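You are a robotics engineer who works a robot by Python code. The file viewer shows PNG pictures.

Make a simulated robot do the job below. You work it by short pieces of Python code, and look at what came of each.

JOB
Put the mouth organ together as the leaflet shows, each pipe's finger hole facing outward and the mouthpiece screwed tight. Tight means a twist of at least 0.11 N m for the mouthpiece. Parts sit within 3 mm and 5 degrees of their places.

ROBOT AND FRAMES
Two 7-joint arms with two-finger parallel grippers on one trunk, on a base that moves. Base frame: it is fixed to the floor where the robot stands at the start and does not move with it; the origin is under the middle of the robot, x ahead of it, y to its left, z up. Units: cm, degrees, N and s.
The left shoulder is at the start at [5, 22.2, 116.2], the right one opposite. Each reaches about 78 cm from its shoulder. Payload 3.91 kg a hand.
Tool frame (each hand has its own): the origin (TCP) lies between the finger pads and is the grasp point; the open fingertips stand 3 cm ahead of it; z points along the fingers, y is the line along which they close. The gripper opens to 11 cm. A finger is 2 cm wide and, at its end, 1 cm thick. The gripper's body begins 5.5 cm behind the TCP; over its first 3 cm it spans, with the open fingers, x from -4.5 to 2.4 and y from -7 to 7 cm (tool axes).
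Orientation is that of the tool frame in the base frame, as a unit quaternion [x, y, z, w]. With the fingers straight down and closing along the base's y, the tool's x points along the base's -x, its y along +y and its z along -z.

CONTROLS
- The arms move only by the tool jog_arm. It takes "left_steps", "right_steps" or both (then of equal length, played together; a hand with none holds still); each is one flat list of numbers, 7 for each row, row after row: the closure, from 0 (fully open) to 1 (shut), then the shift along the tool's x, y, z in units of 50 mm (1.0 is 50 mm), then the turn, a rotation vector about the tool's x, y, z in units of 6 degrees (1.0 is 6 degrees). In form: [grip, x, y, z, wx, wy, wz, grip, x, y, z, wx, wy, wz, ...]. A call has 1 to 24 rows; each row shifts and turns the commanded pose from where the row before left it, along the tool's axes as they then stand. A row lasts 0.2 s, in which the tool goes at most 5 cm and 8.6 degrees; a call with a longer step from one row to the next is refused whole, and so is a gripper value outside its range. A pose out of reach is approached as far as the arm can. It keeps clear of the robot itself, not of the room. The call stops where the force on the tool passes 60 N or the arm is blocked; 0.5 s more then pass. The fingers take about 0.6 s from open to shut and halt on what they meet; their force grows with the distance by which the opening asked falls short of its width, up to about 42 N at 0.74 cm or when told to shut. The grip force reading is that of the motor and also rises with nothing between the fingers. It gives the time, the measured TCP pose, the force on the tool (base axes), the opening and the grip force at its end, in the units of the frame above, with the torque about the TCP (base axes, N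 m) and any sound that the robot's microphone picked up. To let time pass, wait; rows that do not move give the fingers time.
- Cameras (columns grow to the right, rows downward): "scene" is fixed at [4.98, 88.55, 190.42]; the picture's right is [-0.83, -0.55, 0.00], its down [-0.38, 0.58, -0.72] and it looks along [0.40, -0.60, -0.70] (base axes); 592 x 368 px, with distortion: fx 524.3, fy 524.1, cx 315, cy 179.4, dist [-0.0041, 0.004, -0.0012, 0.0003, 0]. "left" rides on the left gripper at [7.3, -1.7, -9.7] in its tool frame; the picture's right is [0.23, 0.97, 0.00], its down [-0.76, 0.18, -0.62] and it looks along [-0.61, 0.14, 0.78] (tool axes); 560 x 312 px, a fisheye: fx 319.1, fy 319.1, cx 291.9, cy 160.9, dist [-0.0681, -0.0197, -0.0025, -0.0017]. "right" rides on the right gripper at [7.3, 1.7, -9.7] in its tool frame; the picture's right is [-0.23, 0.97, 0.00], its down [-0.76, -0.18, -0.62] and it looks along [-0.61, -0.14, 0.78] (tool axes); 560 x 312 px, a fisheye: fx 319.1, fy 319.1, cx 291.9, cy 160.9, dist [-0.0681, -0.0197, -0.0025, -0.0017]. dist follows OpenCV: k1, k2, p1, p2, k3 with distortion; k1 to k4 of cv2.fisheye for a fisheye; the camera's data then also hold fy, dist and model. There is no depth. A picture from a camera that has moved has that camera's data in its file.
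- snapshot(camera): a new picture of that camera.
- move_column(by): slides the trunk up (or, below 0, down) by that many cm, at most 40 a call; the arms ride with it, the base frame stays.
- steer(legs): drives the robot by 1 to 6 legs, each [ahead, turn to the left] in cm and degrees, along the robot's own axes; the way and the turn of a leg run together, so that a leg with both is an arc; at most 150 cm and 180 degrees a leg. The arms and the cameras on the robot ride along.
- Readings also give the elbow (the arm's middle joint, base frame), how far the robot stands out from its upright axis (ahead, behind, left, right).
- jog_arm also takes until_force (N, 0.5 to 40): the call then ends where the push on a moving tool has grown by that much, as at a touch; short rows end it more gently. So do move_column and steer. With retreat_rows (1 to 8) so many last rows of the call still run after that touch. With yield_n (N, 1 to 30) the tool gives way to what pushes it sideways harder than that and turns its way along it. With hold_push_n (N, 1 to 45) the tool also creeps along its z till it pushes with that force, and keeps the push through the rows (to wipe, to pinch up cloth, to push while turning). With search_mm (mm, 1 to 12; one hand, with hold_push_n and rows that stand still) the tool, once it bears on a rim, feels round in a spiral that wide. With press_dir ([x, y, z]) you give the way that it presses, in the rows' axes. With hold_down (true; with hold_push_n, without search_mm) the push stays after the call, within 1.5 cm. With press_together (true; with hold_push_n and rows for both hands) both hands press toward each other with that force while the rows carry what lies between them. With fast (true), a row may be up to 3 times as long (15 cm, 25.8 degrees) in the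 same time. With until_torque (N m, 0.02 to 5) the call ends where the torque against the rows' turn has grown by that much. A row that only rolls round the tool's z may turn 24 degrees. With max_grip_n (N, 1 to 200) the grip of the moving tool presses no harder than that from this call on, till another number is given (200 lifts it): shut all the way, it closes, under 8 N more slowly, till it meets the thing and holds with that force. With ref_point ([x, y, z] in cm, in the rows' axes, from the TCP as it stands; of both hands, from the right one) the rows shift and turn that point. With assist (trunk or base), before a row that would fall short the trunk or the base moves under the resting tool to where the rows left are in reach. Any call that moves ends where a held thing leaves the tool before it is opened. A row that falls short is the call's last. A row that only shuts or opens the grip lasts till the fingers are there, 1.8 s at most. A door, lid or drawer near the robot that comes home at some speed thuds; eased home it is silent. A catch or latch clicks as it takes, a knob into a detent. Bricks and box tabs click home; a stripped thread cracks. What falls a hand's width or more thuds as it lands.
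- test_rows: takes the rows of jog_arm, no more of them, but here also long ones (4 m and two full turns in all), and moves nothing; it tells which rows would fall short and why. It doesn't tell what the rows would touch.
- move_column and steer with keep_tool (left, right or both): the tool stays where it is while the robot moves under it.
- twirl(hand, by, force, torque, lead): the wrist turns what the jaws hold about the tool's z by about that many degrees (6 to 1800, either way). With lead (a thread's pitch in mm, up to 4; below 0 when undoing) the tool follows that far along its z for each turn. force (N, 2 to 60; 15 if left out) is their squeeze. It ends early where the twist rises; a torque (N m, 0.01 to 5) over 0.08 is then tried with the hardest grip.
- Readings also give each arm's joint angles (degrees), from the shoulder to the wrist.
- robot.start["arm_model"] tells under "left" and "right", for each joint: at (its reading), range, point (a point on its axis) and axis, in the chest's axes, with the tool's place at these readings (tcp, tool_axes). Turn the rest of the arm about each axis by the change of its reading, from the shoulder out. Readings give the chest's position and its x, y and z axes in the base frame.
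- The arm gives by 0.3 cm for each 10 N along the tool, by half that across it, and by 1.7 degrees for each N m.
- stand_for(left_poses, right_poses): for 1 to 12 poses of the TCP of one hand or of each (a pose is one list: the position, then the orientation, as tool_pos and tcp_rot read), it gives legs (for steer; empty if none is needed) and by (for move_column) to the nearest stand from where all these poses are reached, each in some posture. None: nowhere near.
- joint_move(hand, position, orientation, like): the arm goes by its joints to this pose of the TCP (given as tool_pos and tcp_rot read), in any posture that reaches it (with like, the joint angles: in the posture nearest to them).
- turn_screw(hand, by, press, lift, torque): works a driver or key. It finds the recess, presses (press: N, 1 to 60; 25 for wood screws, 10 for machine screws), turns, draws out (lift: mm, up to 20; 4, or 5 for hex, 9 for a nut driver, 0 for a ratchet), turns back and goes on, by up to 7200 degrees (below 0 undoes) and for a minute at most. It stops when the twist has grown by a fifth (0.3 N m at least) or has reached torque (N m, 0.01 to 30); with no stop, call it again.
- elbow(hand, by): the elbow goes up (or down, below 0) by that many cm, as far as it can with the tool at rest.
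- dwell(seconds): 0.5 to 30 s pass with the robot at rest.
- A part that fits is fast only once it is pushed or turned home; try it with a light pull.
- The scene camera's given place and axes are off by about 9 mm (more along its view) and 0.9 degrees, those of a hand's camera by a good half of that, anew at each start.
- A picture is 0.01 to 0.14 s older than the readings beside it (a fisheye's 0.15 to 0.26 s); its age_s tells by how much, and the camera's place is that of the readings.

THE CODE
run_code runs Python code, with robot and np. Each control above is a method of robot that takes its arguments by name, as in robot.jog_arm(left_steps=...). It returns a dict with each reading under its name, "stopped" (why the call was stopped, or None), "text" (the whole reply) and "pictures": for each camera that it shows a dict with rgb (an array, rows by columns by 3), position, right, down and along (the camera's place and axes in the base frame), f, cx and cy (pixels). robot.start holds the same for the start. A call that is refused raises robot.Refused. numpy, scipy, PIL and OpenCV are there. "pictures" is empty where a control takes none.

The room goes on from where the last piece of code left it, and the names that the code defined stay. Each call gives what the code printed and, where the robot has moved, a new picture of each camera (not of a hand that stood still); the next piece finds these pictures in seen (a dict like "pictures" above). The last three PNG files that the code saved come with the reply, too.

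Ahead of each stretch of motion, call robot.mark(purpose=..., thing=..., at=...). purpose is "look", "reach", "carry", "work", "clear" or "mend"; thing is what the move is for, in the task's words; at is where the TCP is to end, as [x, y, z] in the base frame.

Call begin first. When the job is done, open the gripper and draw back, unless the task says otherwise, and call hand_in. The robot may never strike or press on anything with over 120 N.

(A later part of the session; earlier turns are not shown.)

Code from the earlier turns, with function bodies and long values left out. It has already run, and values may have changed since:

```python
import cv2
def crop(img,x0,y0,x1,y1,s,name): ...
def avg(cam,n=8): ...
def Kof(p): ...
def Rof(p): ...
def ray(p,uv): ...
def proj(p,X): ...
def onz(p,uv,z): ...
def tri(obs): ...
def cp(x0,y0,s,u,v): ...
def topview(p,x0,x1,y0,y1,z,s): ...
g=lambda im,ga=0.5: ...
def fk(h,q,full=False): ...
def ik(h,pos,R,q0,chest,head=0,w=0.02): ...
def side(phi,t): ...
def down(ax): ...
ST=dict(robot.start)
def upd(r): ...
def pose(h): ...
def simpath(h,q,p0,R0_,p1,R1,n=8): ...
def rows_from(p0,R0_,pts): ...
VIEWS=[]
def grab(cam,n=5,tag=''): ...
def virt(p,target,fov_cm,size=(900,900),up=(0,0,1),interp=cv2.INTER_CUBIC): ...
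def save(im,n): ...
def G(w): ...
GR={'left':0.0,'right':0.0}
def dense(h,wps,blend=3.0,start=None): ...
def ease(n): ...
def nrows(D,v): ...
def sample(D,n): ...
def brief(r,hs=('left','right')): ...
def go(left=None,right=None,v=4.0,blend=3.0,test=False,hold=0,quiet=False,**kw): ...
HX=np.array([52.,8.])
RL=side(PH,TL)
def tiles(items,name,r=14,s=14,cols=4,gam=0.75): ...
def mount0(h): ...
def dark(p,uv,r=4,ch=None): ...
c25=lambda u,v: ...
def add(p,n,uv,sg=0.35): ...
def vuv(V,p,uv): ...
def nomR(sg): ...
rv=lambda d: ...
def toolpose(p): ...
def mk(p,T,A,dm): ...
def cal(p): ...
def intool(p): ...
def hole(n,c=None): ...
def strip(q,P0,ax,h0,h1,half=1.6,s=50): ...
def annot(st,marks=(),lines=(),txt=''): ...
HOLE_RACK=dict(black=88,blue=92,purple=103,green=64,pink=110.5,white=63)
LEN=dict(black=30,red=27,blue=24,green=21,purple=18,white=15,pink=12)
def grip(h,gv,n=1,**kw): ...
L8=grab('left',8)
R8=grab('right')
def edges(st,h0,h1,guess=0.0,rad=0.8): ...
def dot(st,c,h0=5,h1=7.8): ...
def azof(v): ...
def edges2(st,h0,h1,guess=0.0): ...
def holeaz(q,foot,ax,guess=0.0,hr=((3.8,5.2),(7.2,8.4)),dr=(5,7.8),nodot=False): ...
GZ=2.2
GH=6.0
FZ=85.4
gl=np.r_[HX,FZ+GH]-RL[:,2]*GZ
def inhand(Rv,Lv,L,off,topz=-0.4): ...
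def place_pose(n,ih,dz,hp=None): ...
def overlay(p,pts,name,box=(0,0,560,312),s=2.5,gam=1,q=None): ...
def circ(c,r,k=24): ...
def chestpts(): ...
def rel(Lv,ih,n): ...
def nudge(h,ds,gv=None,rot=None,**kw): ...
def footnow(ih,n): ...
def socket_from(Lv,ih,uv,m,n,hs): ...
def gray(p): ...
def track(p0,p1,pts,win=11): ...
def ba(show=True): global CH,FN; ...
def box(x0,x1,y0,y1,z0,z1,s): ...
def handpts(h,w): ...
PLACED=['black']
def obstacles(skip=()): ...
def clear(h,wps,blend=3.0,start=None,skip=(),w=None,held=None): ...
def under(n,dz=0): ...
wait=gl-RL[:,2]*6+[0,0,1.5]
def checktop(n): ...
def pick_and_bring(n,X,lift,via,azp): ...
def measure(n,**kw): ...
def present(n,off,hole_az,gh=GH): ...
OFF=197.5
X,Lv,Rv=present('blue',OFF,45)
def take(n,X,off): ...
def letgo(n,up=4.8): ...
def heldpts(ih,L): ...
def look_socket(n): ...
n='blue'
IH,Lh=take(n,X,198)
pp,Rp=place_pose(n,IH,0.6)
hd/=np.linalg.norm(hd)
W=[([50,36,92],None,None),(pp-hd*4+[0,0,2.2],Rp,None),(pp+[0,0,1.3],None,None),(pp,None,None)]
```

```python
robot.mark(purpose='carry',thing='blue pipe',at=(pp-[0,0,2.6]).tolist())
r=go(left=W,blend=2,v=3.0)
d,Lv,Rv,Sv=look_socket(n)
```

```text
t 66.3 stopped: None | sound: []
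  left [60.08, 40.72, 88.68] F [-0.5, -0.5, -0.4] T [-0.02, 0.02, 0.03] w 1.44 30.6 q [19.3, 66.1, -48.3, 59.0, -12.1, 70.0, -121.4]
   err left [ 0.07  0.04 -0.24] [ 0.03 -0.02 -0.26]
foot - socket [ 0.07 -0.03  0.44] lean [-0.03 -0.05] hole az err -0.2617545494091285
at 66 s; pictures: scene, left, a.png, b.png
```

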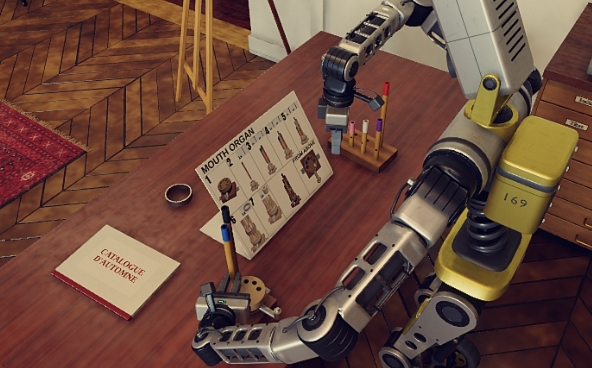

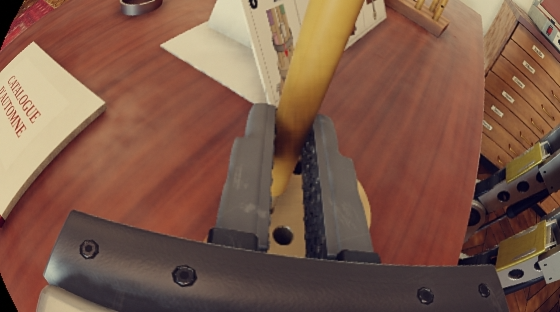

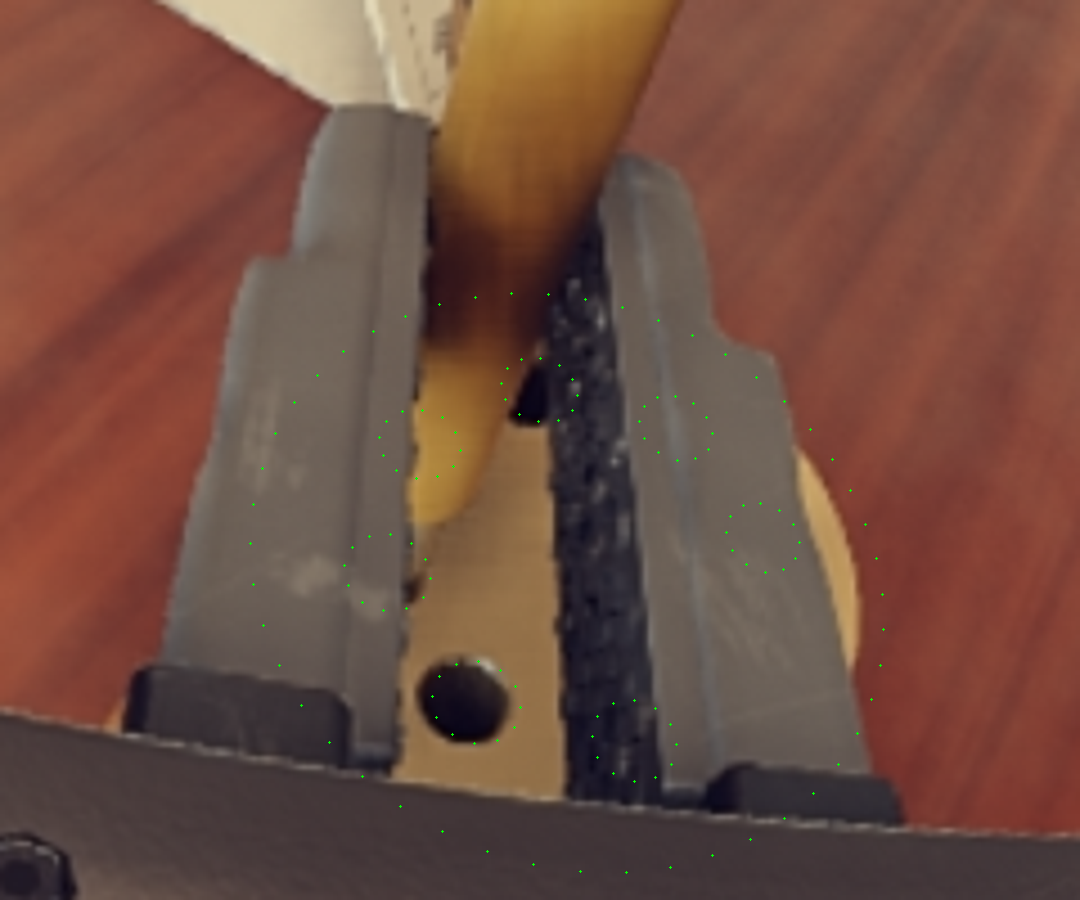

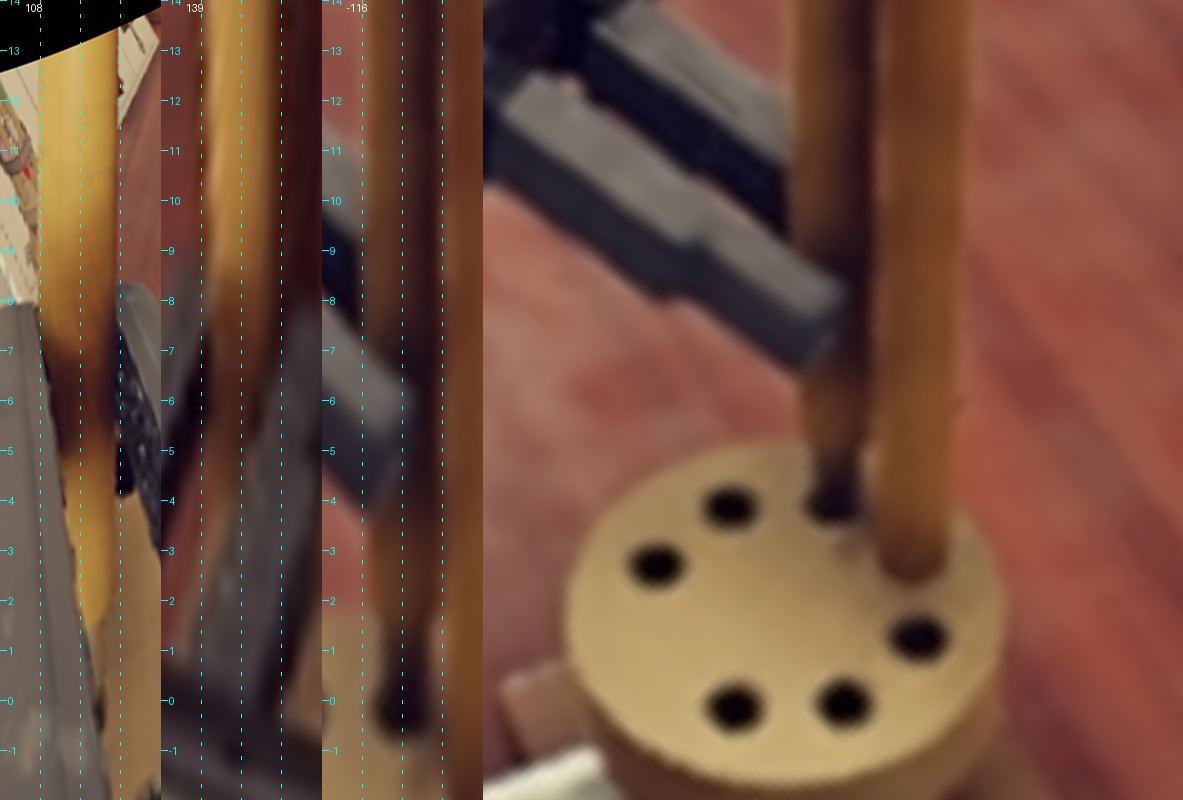

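```python
add(Lv,'h_purple',cp(180,80,4.5,463,700),.35)
socket_from(Lv,IH,cp(180,80,4.5,463,700),'purple','blue',(0.3,0.5,0.7))
def seat(n,push=9,mm=4):
    p,R=pose('left')
    robot.mark(purpose='work',thing=n+' pipe',at=(p-[0,0,2.5]).tolist())
    r=upd(robot.jog_arm(left_steps=[1,0,0,0,0,0,0]*2,hold_push_n=push,search_mm=mm,press_dir=(R.T@[0,0,-1.]).tolist(),max_grip_n=200))
    brief(r,['left']); print([l for l in r['text'].split('\n') if 'first touch' in l]); f=footnow(IH,n)
    return f
f=seat('blue')
d,Lv,Rv,Sv=look_socket(n)
```

```text
if foot 0.30 above: foot-socket [-0.07 -0.19] socket [61.19 39.   81.94]
  if foot 0.50 above: foot-socket [-0.09 -0.09] socket [61.2  38.91 81.74]
  if foot 0.70 above: foot-socket [-0.1  0. ] socket [61.21 38.81 81.54]
t 85.1 stopped: None | sound: []
  left [59.87, 41.03, 86.33] F [1.2, -0.7, 6.9] T [-0.14, -0.04, 0.0] w 1.44 30.8 q [18.2, 61.5, -46.2, 52.7, -13.7, 72.1, -123.5]
['the left tool went since the first touch: [-0.12, 0.19, -0.1]']
   foot-socket [-0.06  0.32 -1.97] lean [-0.36  0.37]
foot - socket [ 0.02  0.22 -2.01] lean [-0.47  0.38] hole az err 1.097549464663975
at 85 s; pictures: scene, left, a.png, b.png
```

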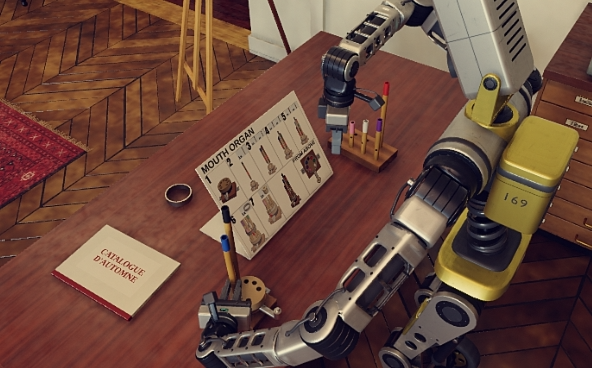

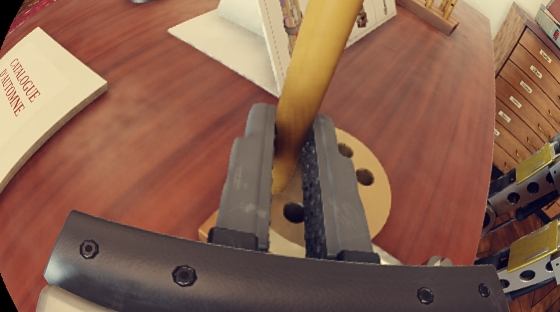

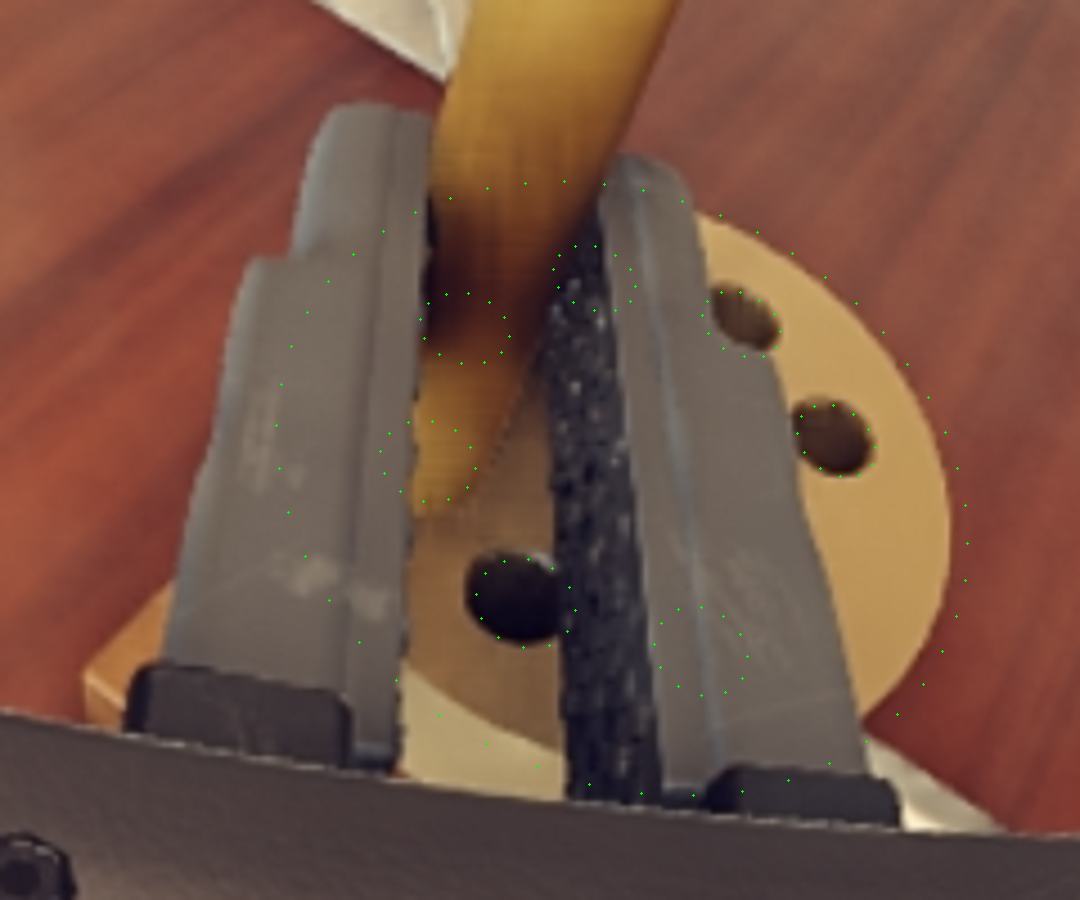

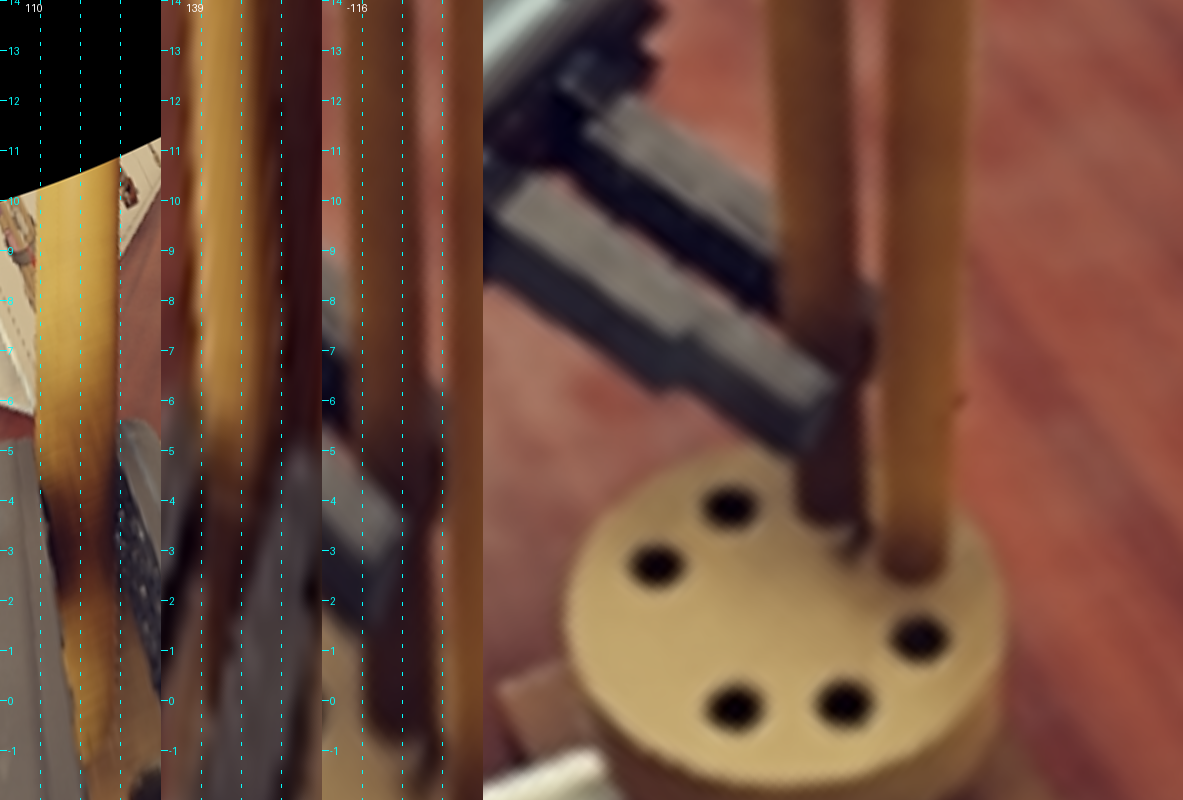

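```python
add(Lv,'h_white',cp(180,80,4.5,832,437),.35); add(Lv,'h_purple',cp(180,80,4.5,518,596),.45)
def release(n):
    robot.mark(purpose='clear',thing=n+' pipe',at=wait.tolist())
    p,R=pose('left'); fz=ST['left_ft_force'][2]
    rows=([1,*(R.T@np.array([0,0,fz/22])/5),0,0,0] if fz>3 else [])+[G(3.2),0,0,0,0,0,0]
    r=upd(robot.jog_arm(left_steps=rows)); GR['left']=G(3.2); brief(r,['left'])
    Lv=grab('left',8); Rv=grab('right'); Sv=grab('scene')
    overlay(Lv,chestpts(),'a.png',box=(180,60,420,280),s=4.5)
    az,im,c,st=holeaz(cal(Lv),hole(n)-[0,0,2],[0,0,1],hr=((6.8,7.6),(7.6,9)))
    save(np.hstack([im]+[annot(strip(cal(v),hole(n),[0,0,1],a,a+13),lines=(-.8,0,.8),txt='%.0f'%azof(cal(v)['position']-hole(n))) for v in (Sv,Rv) for a in (-1,12)]),'b.png')
    if n not in PLACED: PLACED.append(n)
    return Lv,Rv,Sv
Lv,Rv,Sv=release('blue')
```

```text
t 85.7 stopped: None | sound: []
  left [59.7, 40.99, 86.12] F [-0.5, -0.8, -0.2] T [0.02, -0.01, -0.01] w 3.25 0.1 q [17.7, 62.0, -46.2, 53.6, -13.8, 71.5, -123.4]
edges [[-0.84, 0.78], [-0.81, 0.8]] c -0.09 dot u -0.62 (-0.85..-0.35) h 5.72 rel -45.7 cam az 111.5 -> az 65.8
at 86 s; pictures: scene, left, a.png, b.png
```

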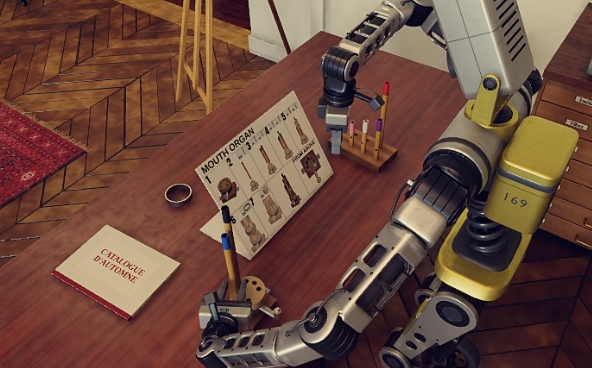

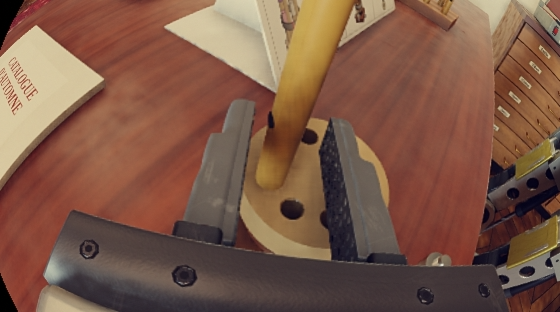

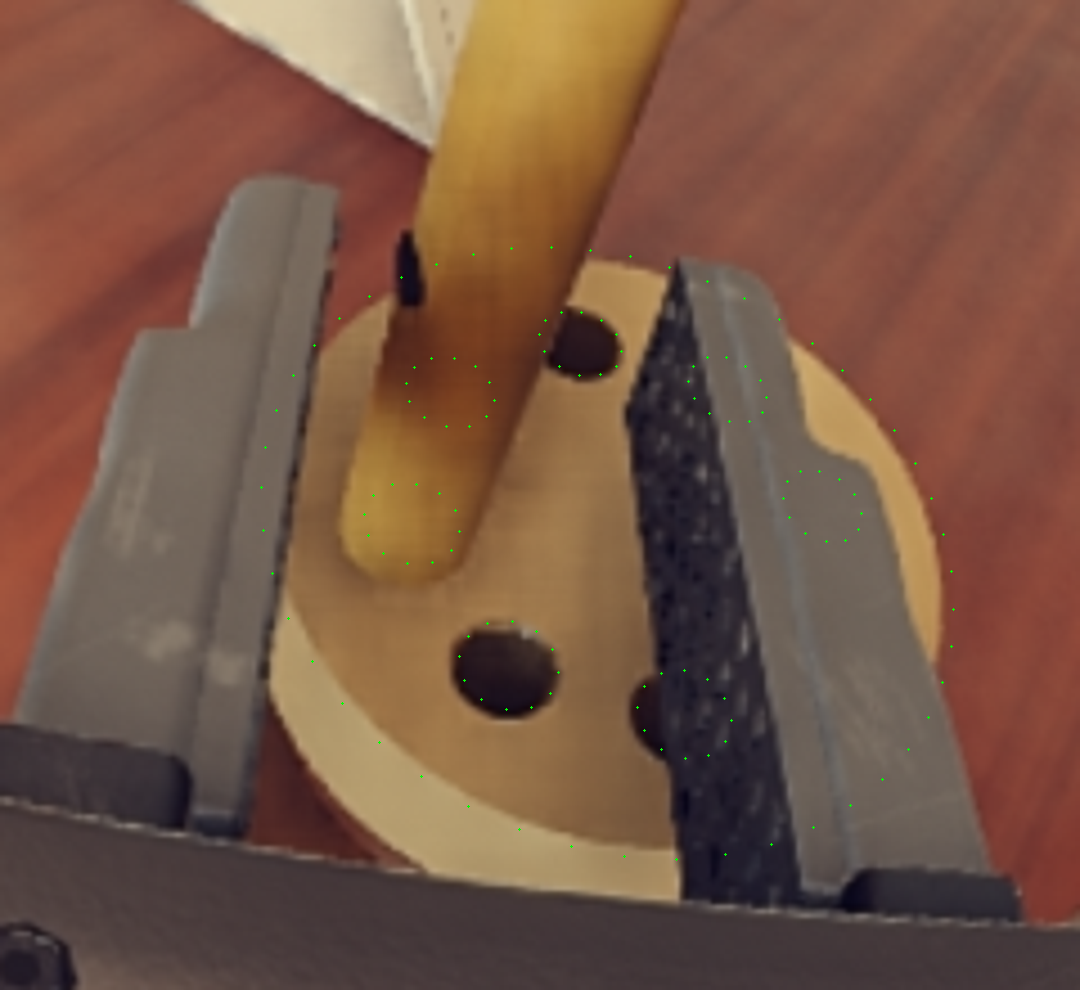

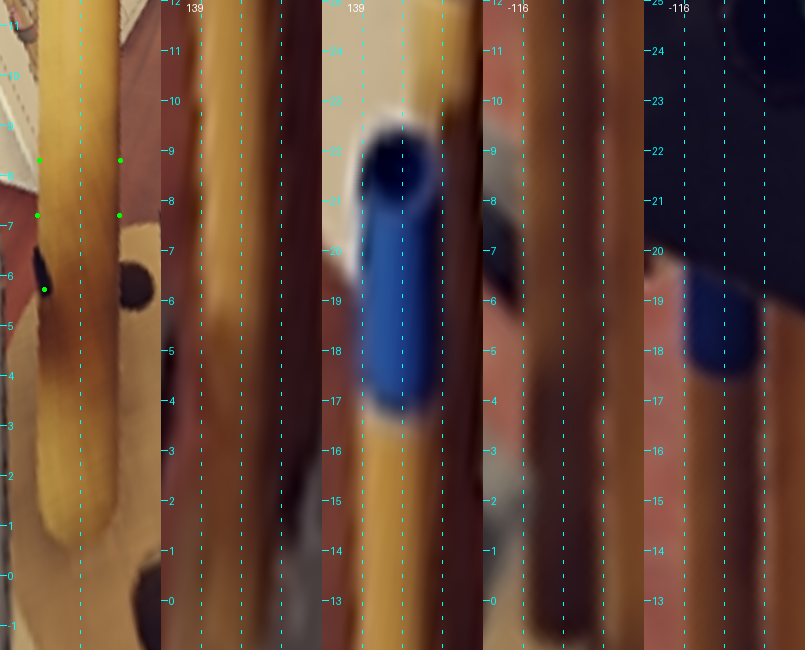

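```python
add(Lv,'h_purple',cp(180,60,4.5,505,670),.35); add(Lv,'h_red',cp(180,60,4.5,581,344),.45)
LB=Lv
print([(v['id'],v['cam'],v['lw']) for v in VIEWS[46:]])
def dotfit(v,foot,ax,az0,hr=((2.5,3.8),(7.4,9)),name=None,guess=0):
    q=cal(v); st=strip(q,foot,ax,1,10,s=100)
    E=[edges2(st,a,b,guess) for a,b in hr]; hm=[np.mean(h) for h in hr]
    c=np.polyval(np.polyfit(hm,[e[0]+.8 for e in E],1),6.2)
    st=strip(q,foot+c*st['e'],ax,4.6,8.0,half=1.2,s=160)
    im=st['im']; y=im[...,0]-0.6*im[...,2]; U,Hh=np.meshgrid(st['us'],st['hs'])
    base=azof(st['n']); a=np.linspace(0,2*np.pi,40,endpoint=False)
    def poly(az,h,rho=.35,ro=.84):
        al=np.radians(az-base); P=[]
        for rr in (np.full(40,ro),np.sqrt(.64-(rho*np.cos(a))**2)):
            t=rho*np.cos(a); u=rr*np.sin(al)+t*np.cos(al); w=rr*np.cos(al)-t*np.sin(al); z=h+rho*np.sin(a)
            k=st['D']/(st['D']-w); P.append(np.c_[u*k,st['ch']+(z-st['ch'])*k])
        P=np.vstack(P); return cv2.convexHull(np.c_[(P[:,0]-st['us'][0])*160,(st['hs'][0]-P[:,1])*160].astype(np.float32))[:,0]
    best=[]
    ly=np.log(np.maximum(y,0)+40)
    for az in az0+np.arange(-25,25.1,1):
        for h in np.arange(5.9,7.1,.04):
            m=np.zeros(y.shape,np.uint8); cv2.fillConvexPoly(m,(poly(az,h)*16).astype(np.int32),1,shift=4)
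            o=cv2.dilate(m,np.ones((13,13),np.uint8))-m; i=m-cv2.erode(m,np.ones((13,13),np.uint8))
            best.append((ly[o>0].mean()-ly[i>0].mean(),az,h))
    sc_,az,h=max(best); print('edges',np.round(E,2).tolist(),'az %.1f rel %.1f h %.2f score %.2f'%(az,(az-base+180)%360-180,h,sc_))
    o=g(im,.7).astype(np.uint8).copy(); cv2.polylines(o,[poly(az,h).astype(np.int32)],True,(0,255,0),1)
    return az,o
vh=[v for v in VIEWS if v['cam']=='left' and abs(v['lw']-3.54)<.02][-1]; T,A=toolpose(VIEWS[vh['id']+1])
vp=VIEWS[vh['id']-2]; T2,A2=toolpose(VIEWS[vh['id']-1]); T3,A3=toolpose(R8)
ims=[dotfit(L8,T3+A3[:,2]*29.6,-A3[:,2],79)[1],dotfit(vp,T2+A2[:,2]*23.65,-A2[:,2],90)[1],dotfit(vh,T+A[:,2]*23.65,-A[:,2],45)[1],dotfit(LB,hole('blue')-[0,0,2],np.array([0,0,1.]),45)[1]]
save(np.hstack(ims),'a.png')
```

```text
[(46, 'scene', 3.23), (47, 'right', 4.43), (48, 'left', 4.43), (49, 'right', 4.43), (50, 'left', 3.54), (51, 'right', 3.54), (52, 'left', 1.45), (53, 'right', 1.45), (54, 'left', 1.44), (55, 'right', 1.44), (56, 'scene', 1.44), (57, 'left', 1.44), (58, 'right', 1.44), (59, 'scene', 1.44), (60, 'left', 3.25), (61, 'right', 3.25), (62, 'scene', 3.25)]
edges [[-0.63, 1.0], [-0.63, 0.96]] az 76.0 rel -36.8 h 6.70 score 0.19
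edges [[-0.92, 0.71], [-0.94, 0.67]] az 88.0 rel -24.9 h 6.54 score 0.20
edges [[-0.98, 0.64], [-0.98, 0.63]] az 43.0 rel -67.8 h 6.46 score 0.30
edges [[-0.86, 0.76], [-0.83, 0.79]] az 43.0 rel -68.2 h 6.38 score 0.36
at 86 s; pictures: a.png
```

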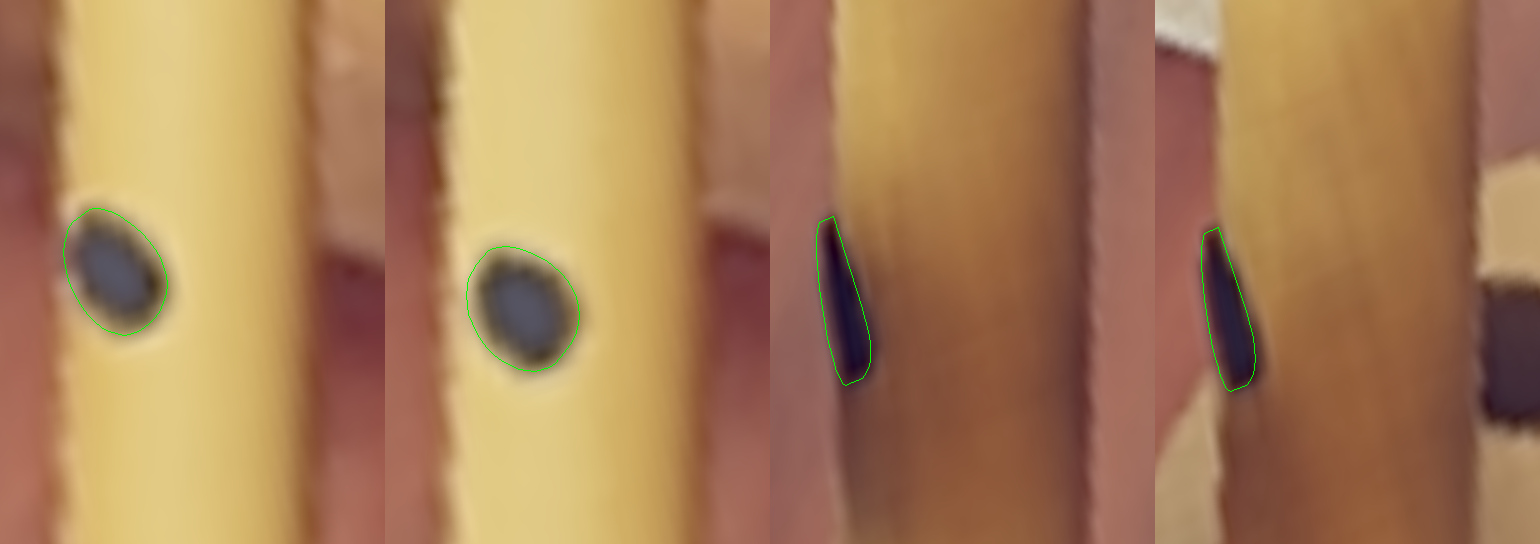

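```python
ba(False)
p,R=pose('left'); hd=np.r_[R[:2,2],0]; hd/=np.linalg.norm(hd)
WL=[(p-hd*3.5+[0,0,.5],None,None),([49,39,91],RL,None),(wait,RL,G(4.5))]
clear('left',WL)
WR=[([57,-18,112],down(140),None),(under('red',8),down(96),G(3.4)),(under('red'),None,None)]
go(left=WL,right=WR,test=True)
def nomIH(rel):  # hole azimuth relative to the heading
    R=side(0,15); return dict(foot=np.array([-5.78,0,3.75]),ax=R.T@[0,0,1.],hd=R.T@[np.cos(np.radians(rel)),np.sin(np.radians(rel)),0])
pp,Rp=place_pose('red',nomIH(-105),0.6)
print(robot.test_rows(left_steps=rows_from(p,R,[(wait,RL,.7),(gl,RL,.7),([53,20,91],side(0,15),.7),(pp-[2,3.5,-1.5],Rp,.7),(pp-[0,0,2.6],Rp,.7)]))['text'])
```

```text
DM {'left': array([ 0.28, -0.05,  0.4 , -0.49,  0.31, -0.29]), 'right': array([-0.41, -0.33,  0.69, -0.2 ,  0.35, -0.02]), 'scene': array([-0.39,  0.16, -0.07,  0.  , -0.07, -0.03])} 
CH [59.09 36.91 81.8   2.8  -0.54] [0.05 0.06 0.06 0.01 0.17] FN [2.99 0.97 0.12]
clearance [((0.65, 0.0), ('finger', 'blue')), ((1.23, 0.0), ('finger', 'black')), ((2.49, 0.0), ('finger', 'chest')), ((4.32, 0.0), ('body', 'stud')), ((4.37, 0.0), ('body', 'chest')), ((4.38, 0.16), ('finger', 'stud'))]
19 rows; every row is in reach
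every row is in reach
at 86 s; pictures: scene
```

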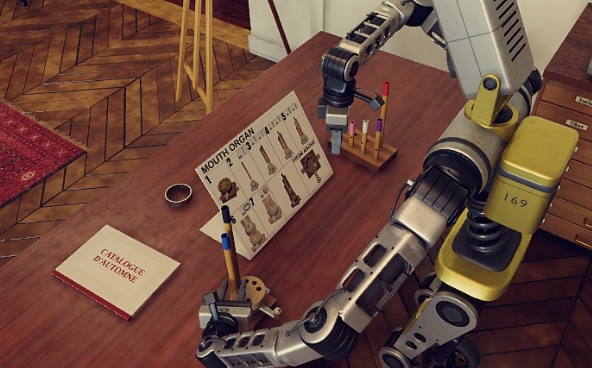

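```python
robot.mark(purpose='reach',thing='red pipe',at=under('red').tolist())
r=go(left=WL,right=WR,v=3.6)
v,X=checktop('red')
```

```text
t 90.5 stopped: None | sound: []
  left [48.23, 14.82, 95.38] F [0.2, -0.8, -0.7] T [0.01, -0.02, 0.03] w 4.43 0.1 q [-6.2, 76.8, -43.8, 129.5, 19.7, 11.6, -157.3]
  right [60.57, -34.15, 101.68] F [0.5, 0.2, 0.0] T [0.01, 0.02, 0.04] w 3.48 0.1 q [112.3, 65.0, -121.0, 102.9, 96.8, -77.8, 118.5]
   err left [ 0.19 -0.04  0.36] [-0.12  0.19 -0.09]
   err right [ 0.08  0.02 -0.02] [-0. -0.  0.]
top in tool [ 0.1  -0.09 -0.35] [294.49 163.24]
at 90 s; pictures: scene, right, left
```

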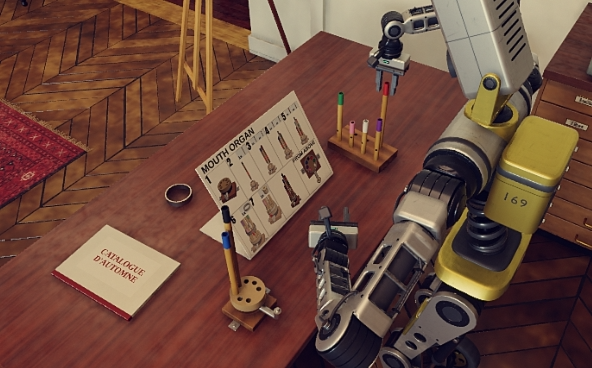

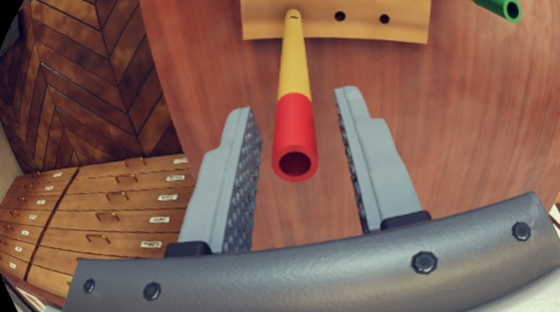

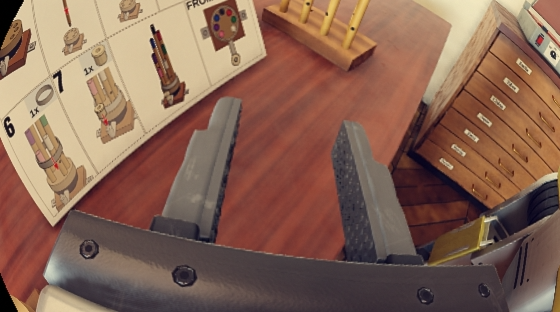

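```python
print('rack OFF',(HOLE_RACK['red']-azof(pose('right')[1][:,0]))%360)
def pick_and_bring(n,X,via,azp):
    r=upd(robot.jog_arm(right_steps=[G(2.8),0,X[1]/5,0,0,0,0, 1,0,0,0,0,0,0],max_grip_n=20)); GR['right']=1; brief(r,['right'])
    assert 1.3<r['right_grip_width']<1.7
    p,R=pose('right'); zt=FZ+LEN[n]-0.35
    robot.mark(purpose='carry',thing=n+' pipe',at=[52,8,zt])
    W=[(p+np.array(v_),None,None) for v_ in via]+[([54.5,2,zt],down(azp),None)]
    r=go(right=W,v=3.4)
    if r['stopped']: return
    return measure(n) if LEN[n]>14 else measure(n,hr=((2.6,3.8),(3.8,5.2)),dr=(5,7.0))
o=pick_and_bring('red',X,[(0,0,7),(-8,1.5,11),(-7.5,14,11)],132)
```

```text
rack OFF 344.9999825465644
t 92.0 stopped: None | sound: []
  right [60.44, -34.2, 101.6] F [0.3, -0.4, -0.3] T [-0.03, 0.0, 0.02] w 1.5 20.0 q [112.4, 65.3, -121.0, 103.1, 96.8, -77.8, 118.5]
t 95.8 stopped: None | sound: []
  right [54.35, 2.07, 112.14] F [-0.5, 0.5, 0.4] T [0.03, -0.01, 0.02] w 1.49 19.8 q [115.5, 11.2, -100.2, 99.5, 114.0, -81.8, 132.2]
   err right [-0.15  0.07  0.09] [-0.21  0.09 -0.05]
edges [[-0.58, 1.04], [-0.59, 1.0]] c 0.22 dot u -0.02 (-0.38..0.34) h 6.36 rel -1.3 cam az 111.6 -> az 110.4
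OFF 338.3978591060494
pipe in left tool [-0.04  1.28 14.64]
at 96 s; pictures: scene, right, b.png
```

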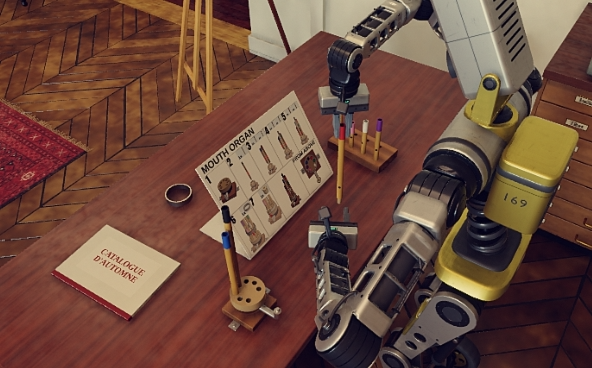

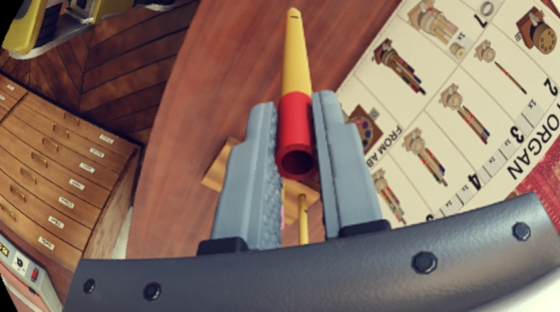

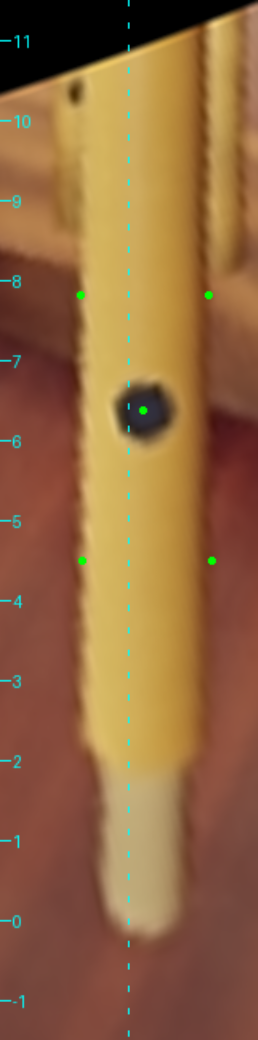

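```python
def rightdot(Rv,n):
    q=intool(Rv); L=LEN[n]-.35
    st=strip(q,np.array([0,0,L]),[0,0,-1],-3,10)
    return annot(st,lines=(-.8,0,.8),txt='%.1f'%azof(st['n']))
save(cv2.resize(np.hstack([rightdot(v,'red'),rightdot(VIEWS[-1],'red')]),None,fx=1.6,fy=1.6),'a.png')
OFF=338.6
X,Lv,Rv=present('red',OFF,192)
T,A=toolpose(Rv)
save(dotfit(Lv,T+A[:,2]*26.65,-A[:,2],192)[1],'c.png')
```

```text
t 99.5 stopped: None | sound: []
  left [50.92, 9.82, 91.68] F [0.1, 0.5, -0.3] T [-0.02, -0.03, 0.02] w 3.53 0.1 q [8.0, 62.2, -57.0, 122.1, 5.8, 4.0, -147.8]
  right [51.95, 7.96, 112.07] F [-0.4, 0.9, -0.5] T [0.01, 0.0, 0.0] w 1.49 20.1 q [108.1, 1.1, -91.1, 93.8, 107.8, -88.2, 58.8]
   err left [-0.02 -0.02 -0.29] [-0.05 -0.06  0.1 ]
   err right [-0.05 -0.04  0.02] [-0.08 -0.14 -0.16]
edges [[-0.93, 0.68], [-0.91, 0.68]] c -0.12 dot u -0.46 (-0.76..-0.08) h 5.48 rel -31.5 cam az 110.2 -> az 78.7
OFF 225.40774235182246
pipe in left tool [ 0.3  -0.14  2.26]
edges [[-0.92, 0.69], [-0.92, 0.68]] az 193.0 rel 82.8 h 6.46 score 0.19
at 100 s; pictures: scene, right, left, a.png, b.png, c.png
```

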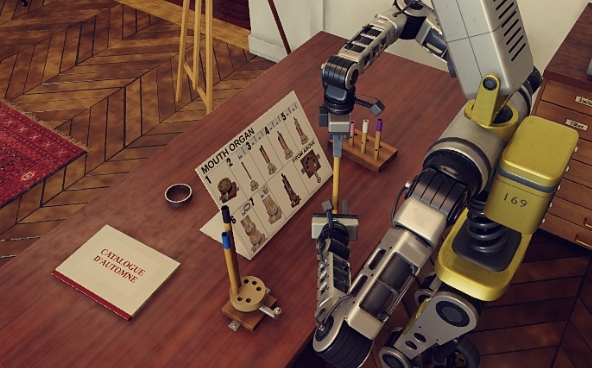

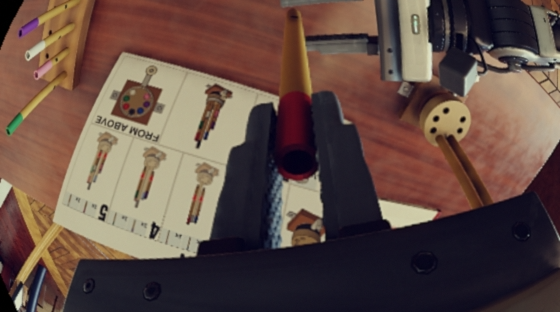

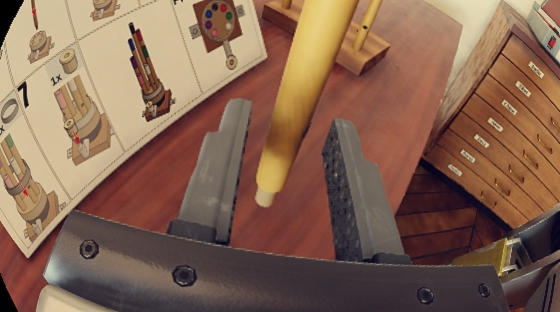

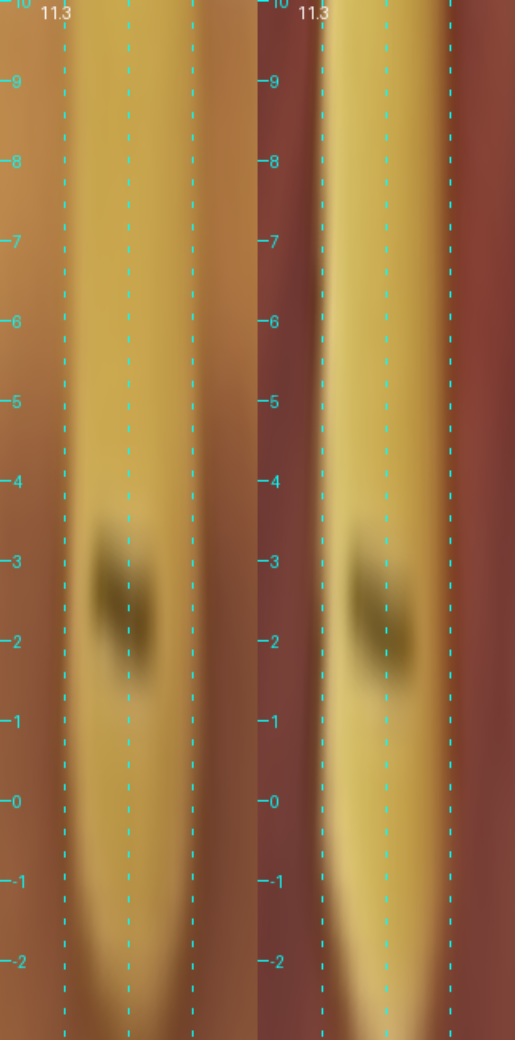

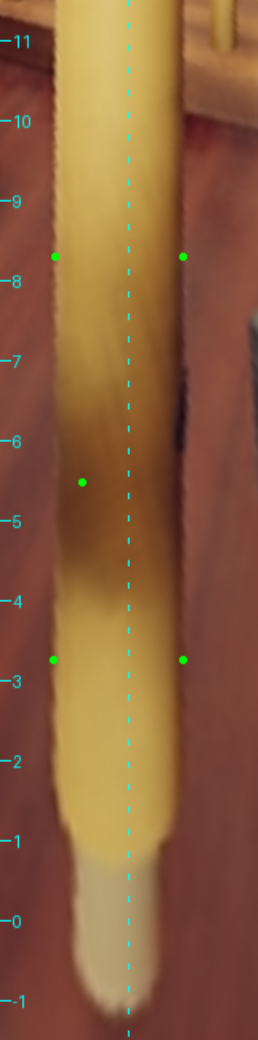

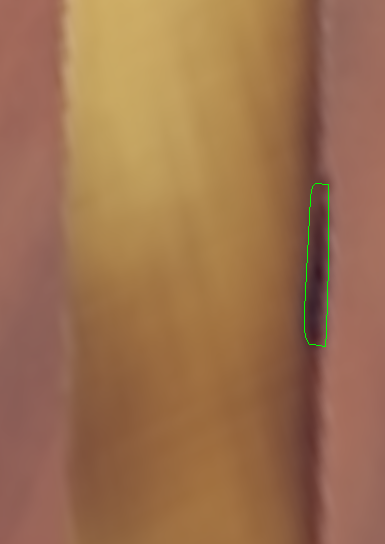

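```python
n='red'
IH,Lh=take(n,X,OFF)
letgo(n)
pp,Rp=place_pose(n,IH,0.6); hd=np.r_[Rp[:2,2],0]; hd/=np.linalg.norm(hd); print(pp,azof(hd))
W=[([56,20,91.5],side(0,15),None),(pp-hd*4+[0,0,2.0],Rp,None),(pp+[0,0,1.2],None,None),(pp,None,None)]
clear('left',W,blend=2,held=heldpts(IH,LEN[n])); go(left=W,test=True)
```

```text
t 101.0 stopped: None | sound: []
  left [51.0, 9.92, 91.61] F [0.0, 0.1, 0.0] T [0.03, 0.0, 0.03] w 1.42 30.8 q [8.3, 62.2, -57.0, 121.8, 5.8, 4.1, -147.6]
  right [51.98, 7.95, 112.07] F [1.0, -1.2, 0.3] T [-0.1, -0.09, -0.14] w 1.49 19.8 q [108.0, 1.2, -91.1, 93.8, 107.7, -88.1, 58.6]
foot [-5.53  0.    3.82] tilt 14.968668535482749 hole az now 192.07937945460685
t 102.5 stopped: None | sound: []
  left [50.99, 9.9, 91.61] F [1.3, 0.1, 0.5] T [0.04, 0.0, 0.04] w 1.42 31.3 q [8.7, 62.3, -57.4, 121.8, 5.8, 4.2, -147.5]
  right [52.08, 7.89, 116.86] F [0.6, 0.0, -0.6] T [0.02, 0.02, -0.02] w 3.49 0.1 q [112.9, 0.9, -87.5, 89.9, 112.7, -92.6, 56.4]
[60.01 32.9  88.72] 62.650871063364264
clearance [((0.5, 1.0), ('held', 'chest')), ((0.53, 1.0), ('held', 'black')), ((0.58, 1.0), ('finger', 'black')), ((1.83, 1.0), ('finger', 'blue')), ((2.35, 1.0), ('held', 'blue')), ((4.84, 1.0), ('body', 'chest'))]
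20 rows; every row is in reach
at 103 s; pictures: scene, right, left
```

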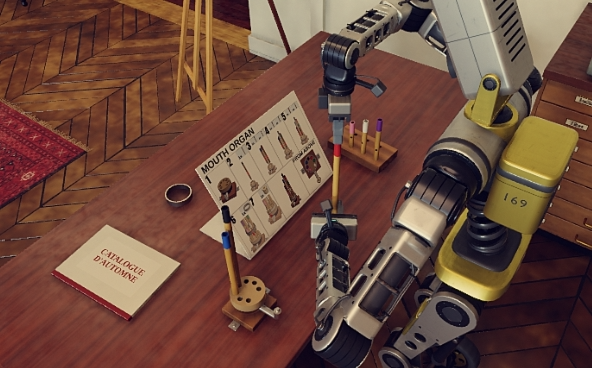

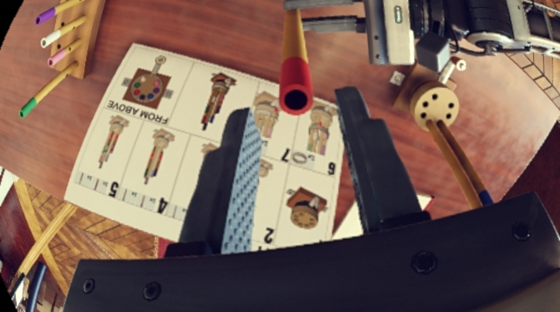

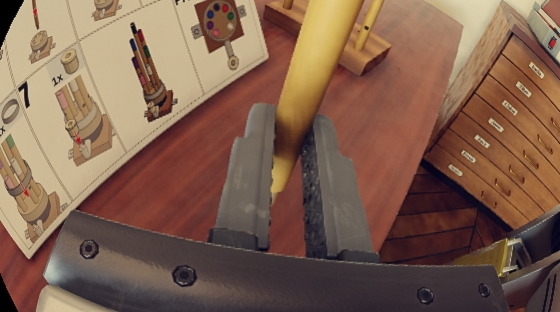

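```python
robot.mark(purpose='carry',thing='red pipe',at=(pp-[0,0,2.6]).tolist())
r=go(left=W,blend=2,v=3.4)
d,Lv,Rv,Sv=look_socket(n)
```

```text
t 108.4 stopped: None | sound: []
  left [59.9, 33.09, 88.83] F [0.0, 0.3, 0.1] T [0.02, 0.0, 0.03] w 1.42 31.5 q [-2.6, 3.8, -13.7, 100.2, -70.2, -79.3, -100.1]
   err left [-0.11  0.19  0.11] [-0.05  0.03 -0.08]
foot - socket [-0.15  0.11  0.73] lean [0.02 0.02] hole az err -0.06491938726362201
at 108 s; pictures: scene, left, a.png, b.png
```

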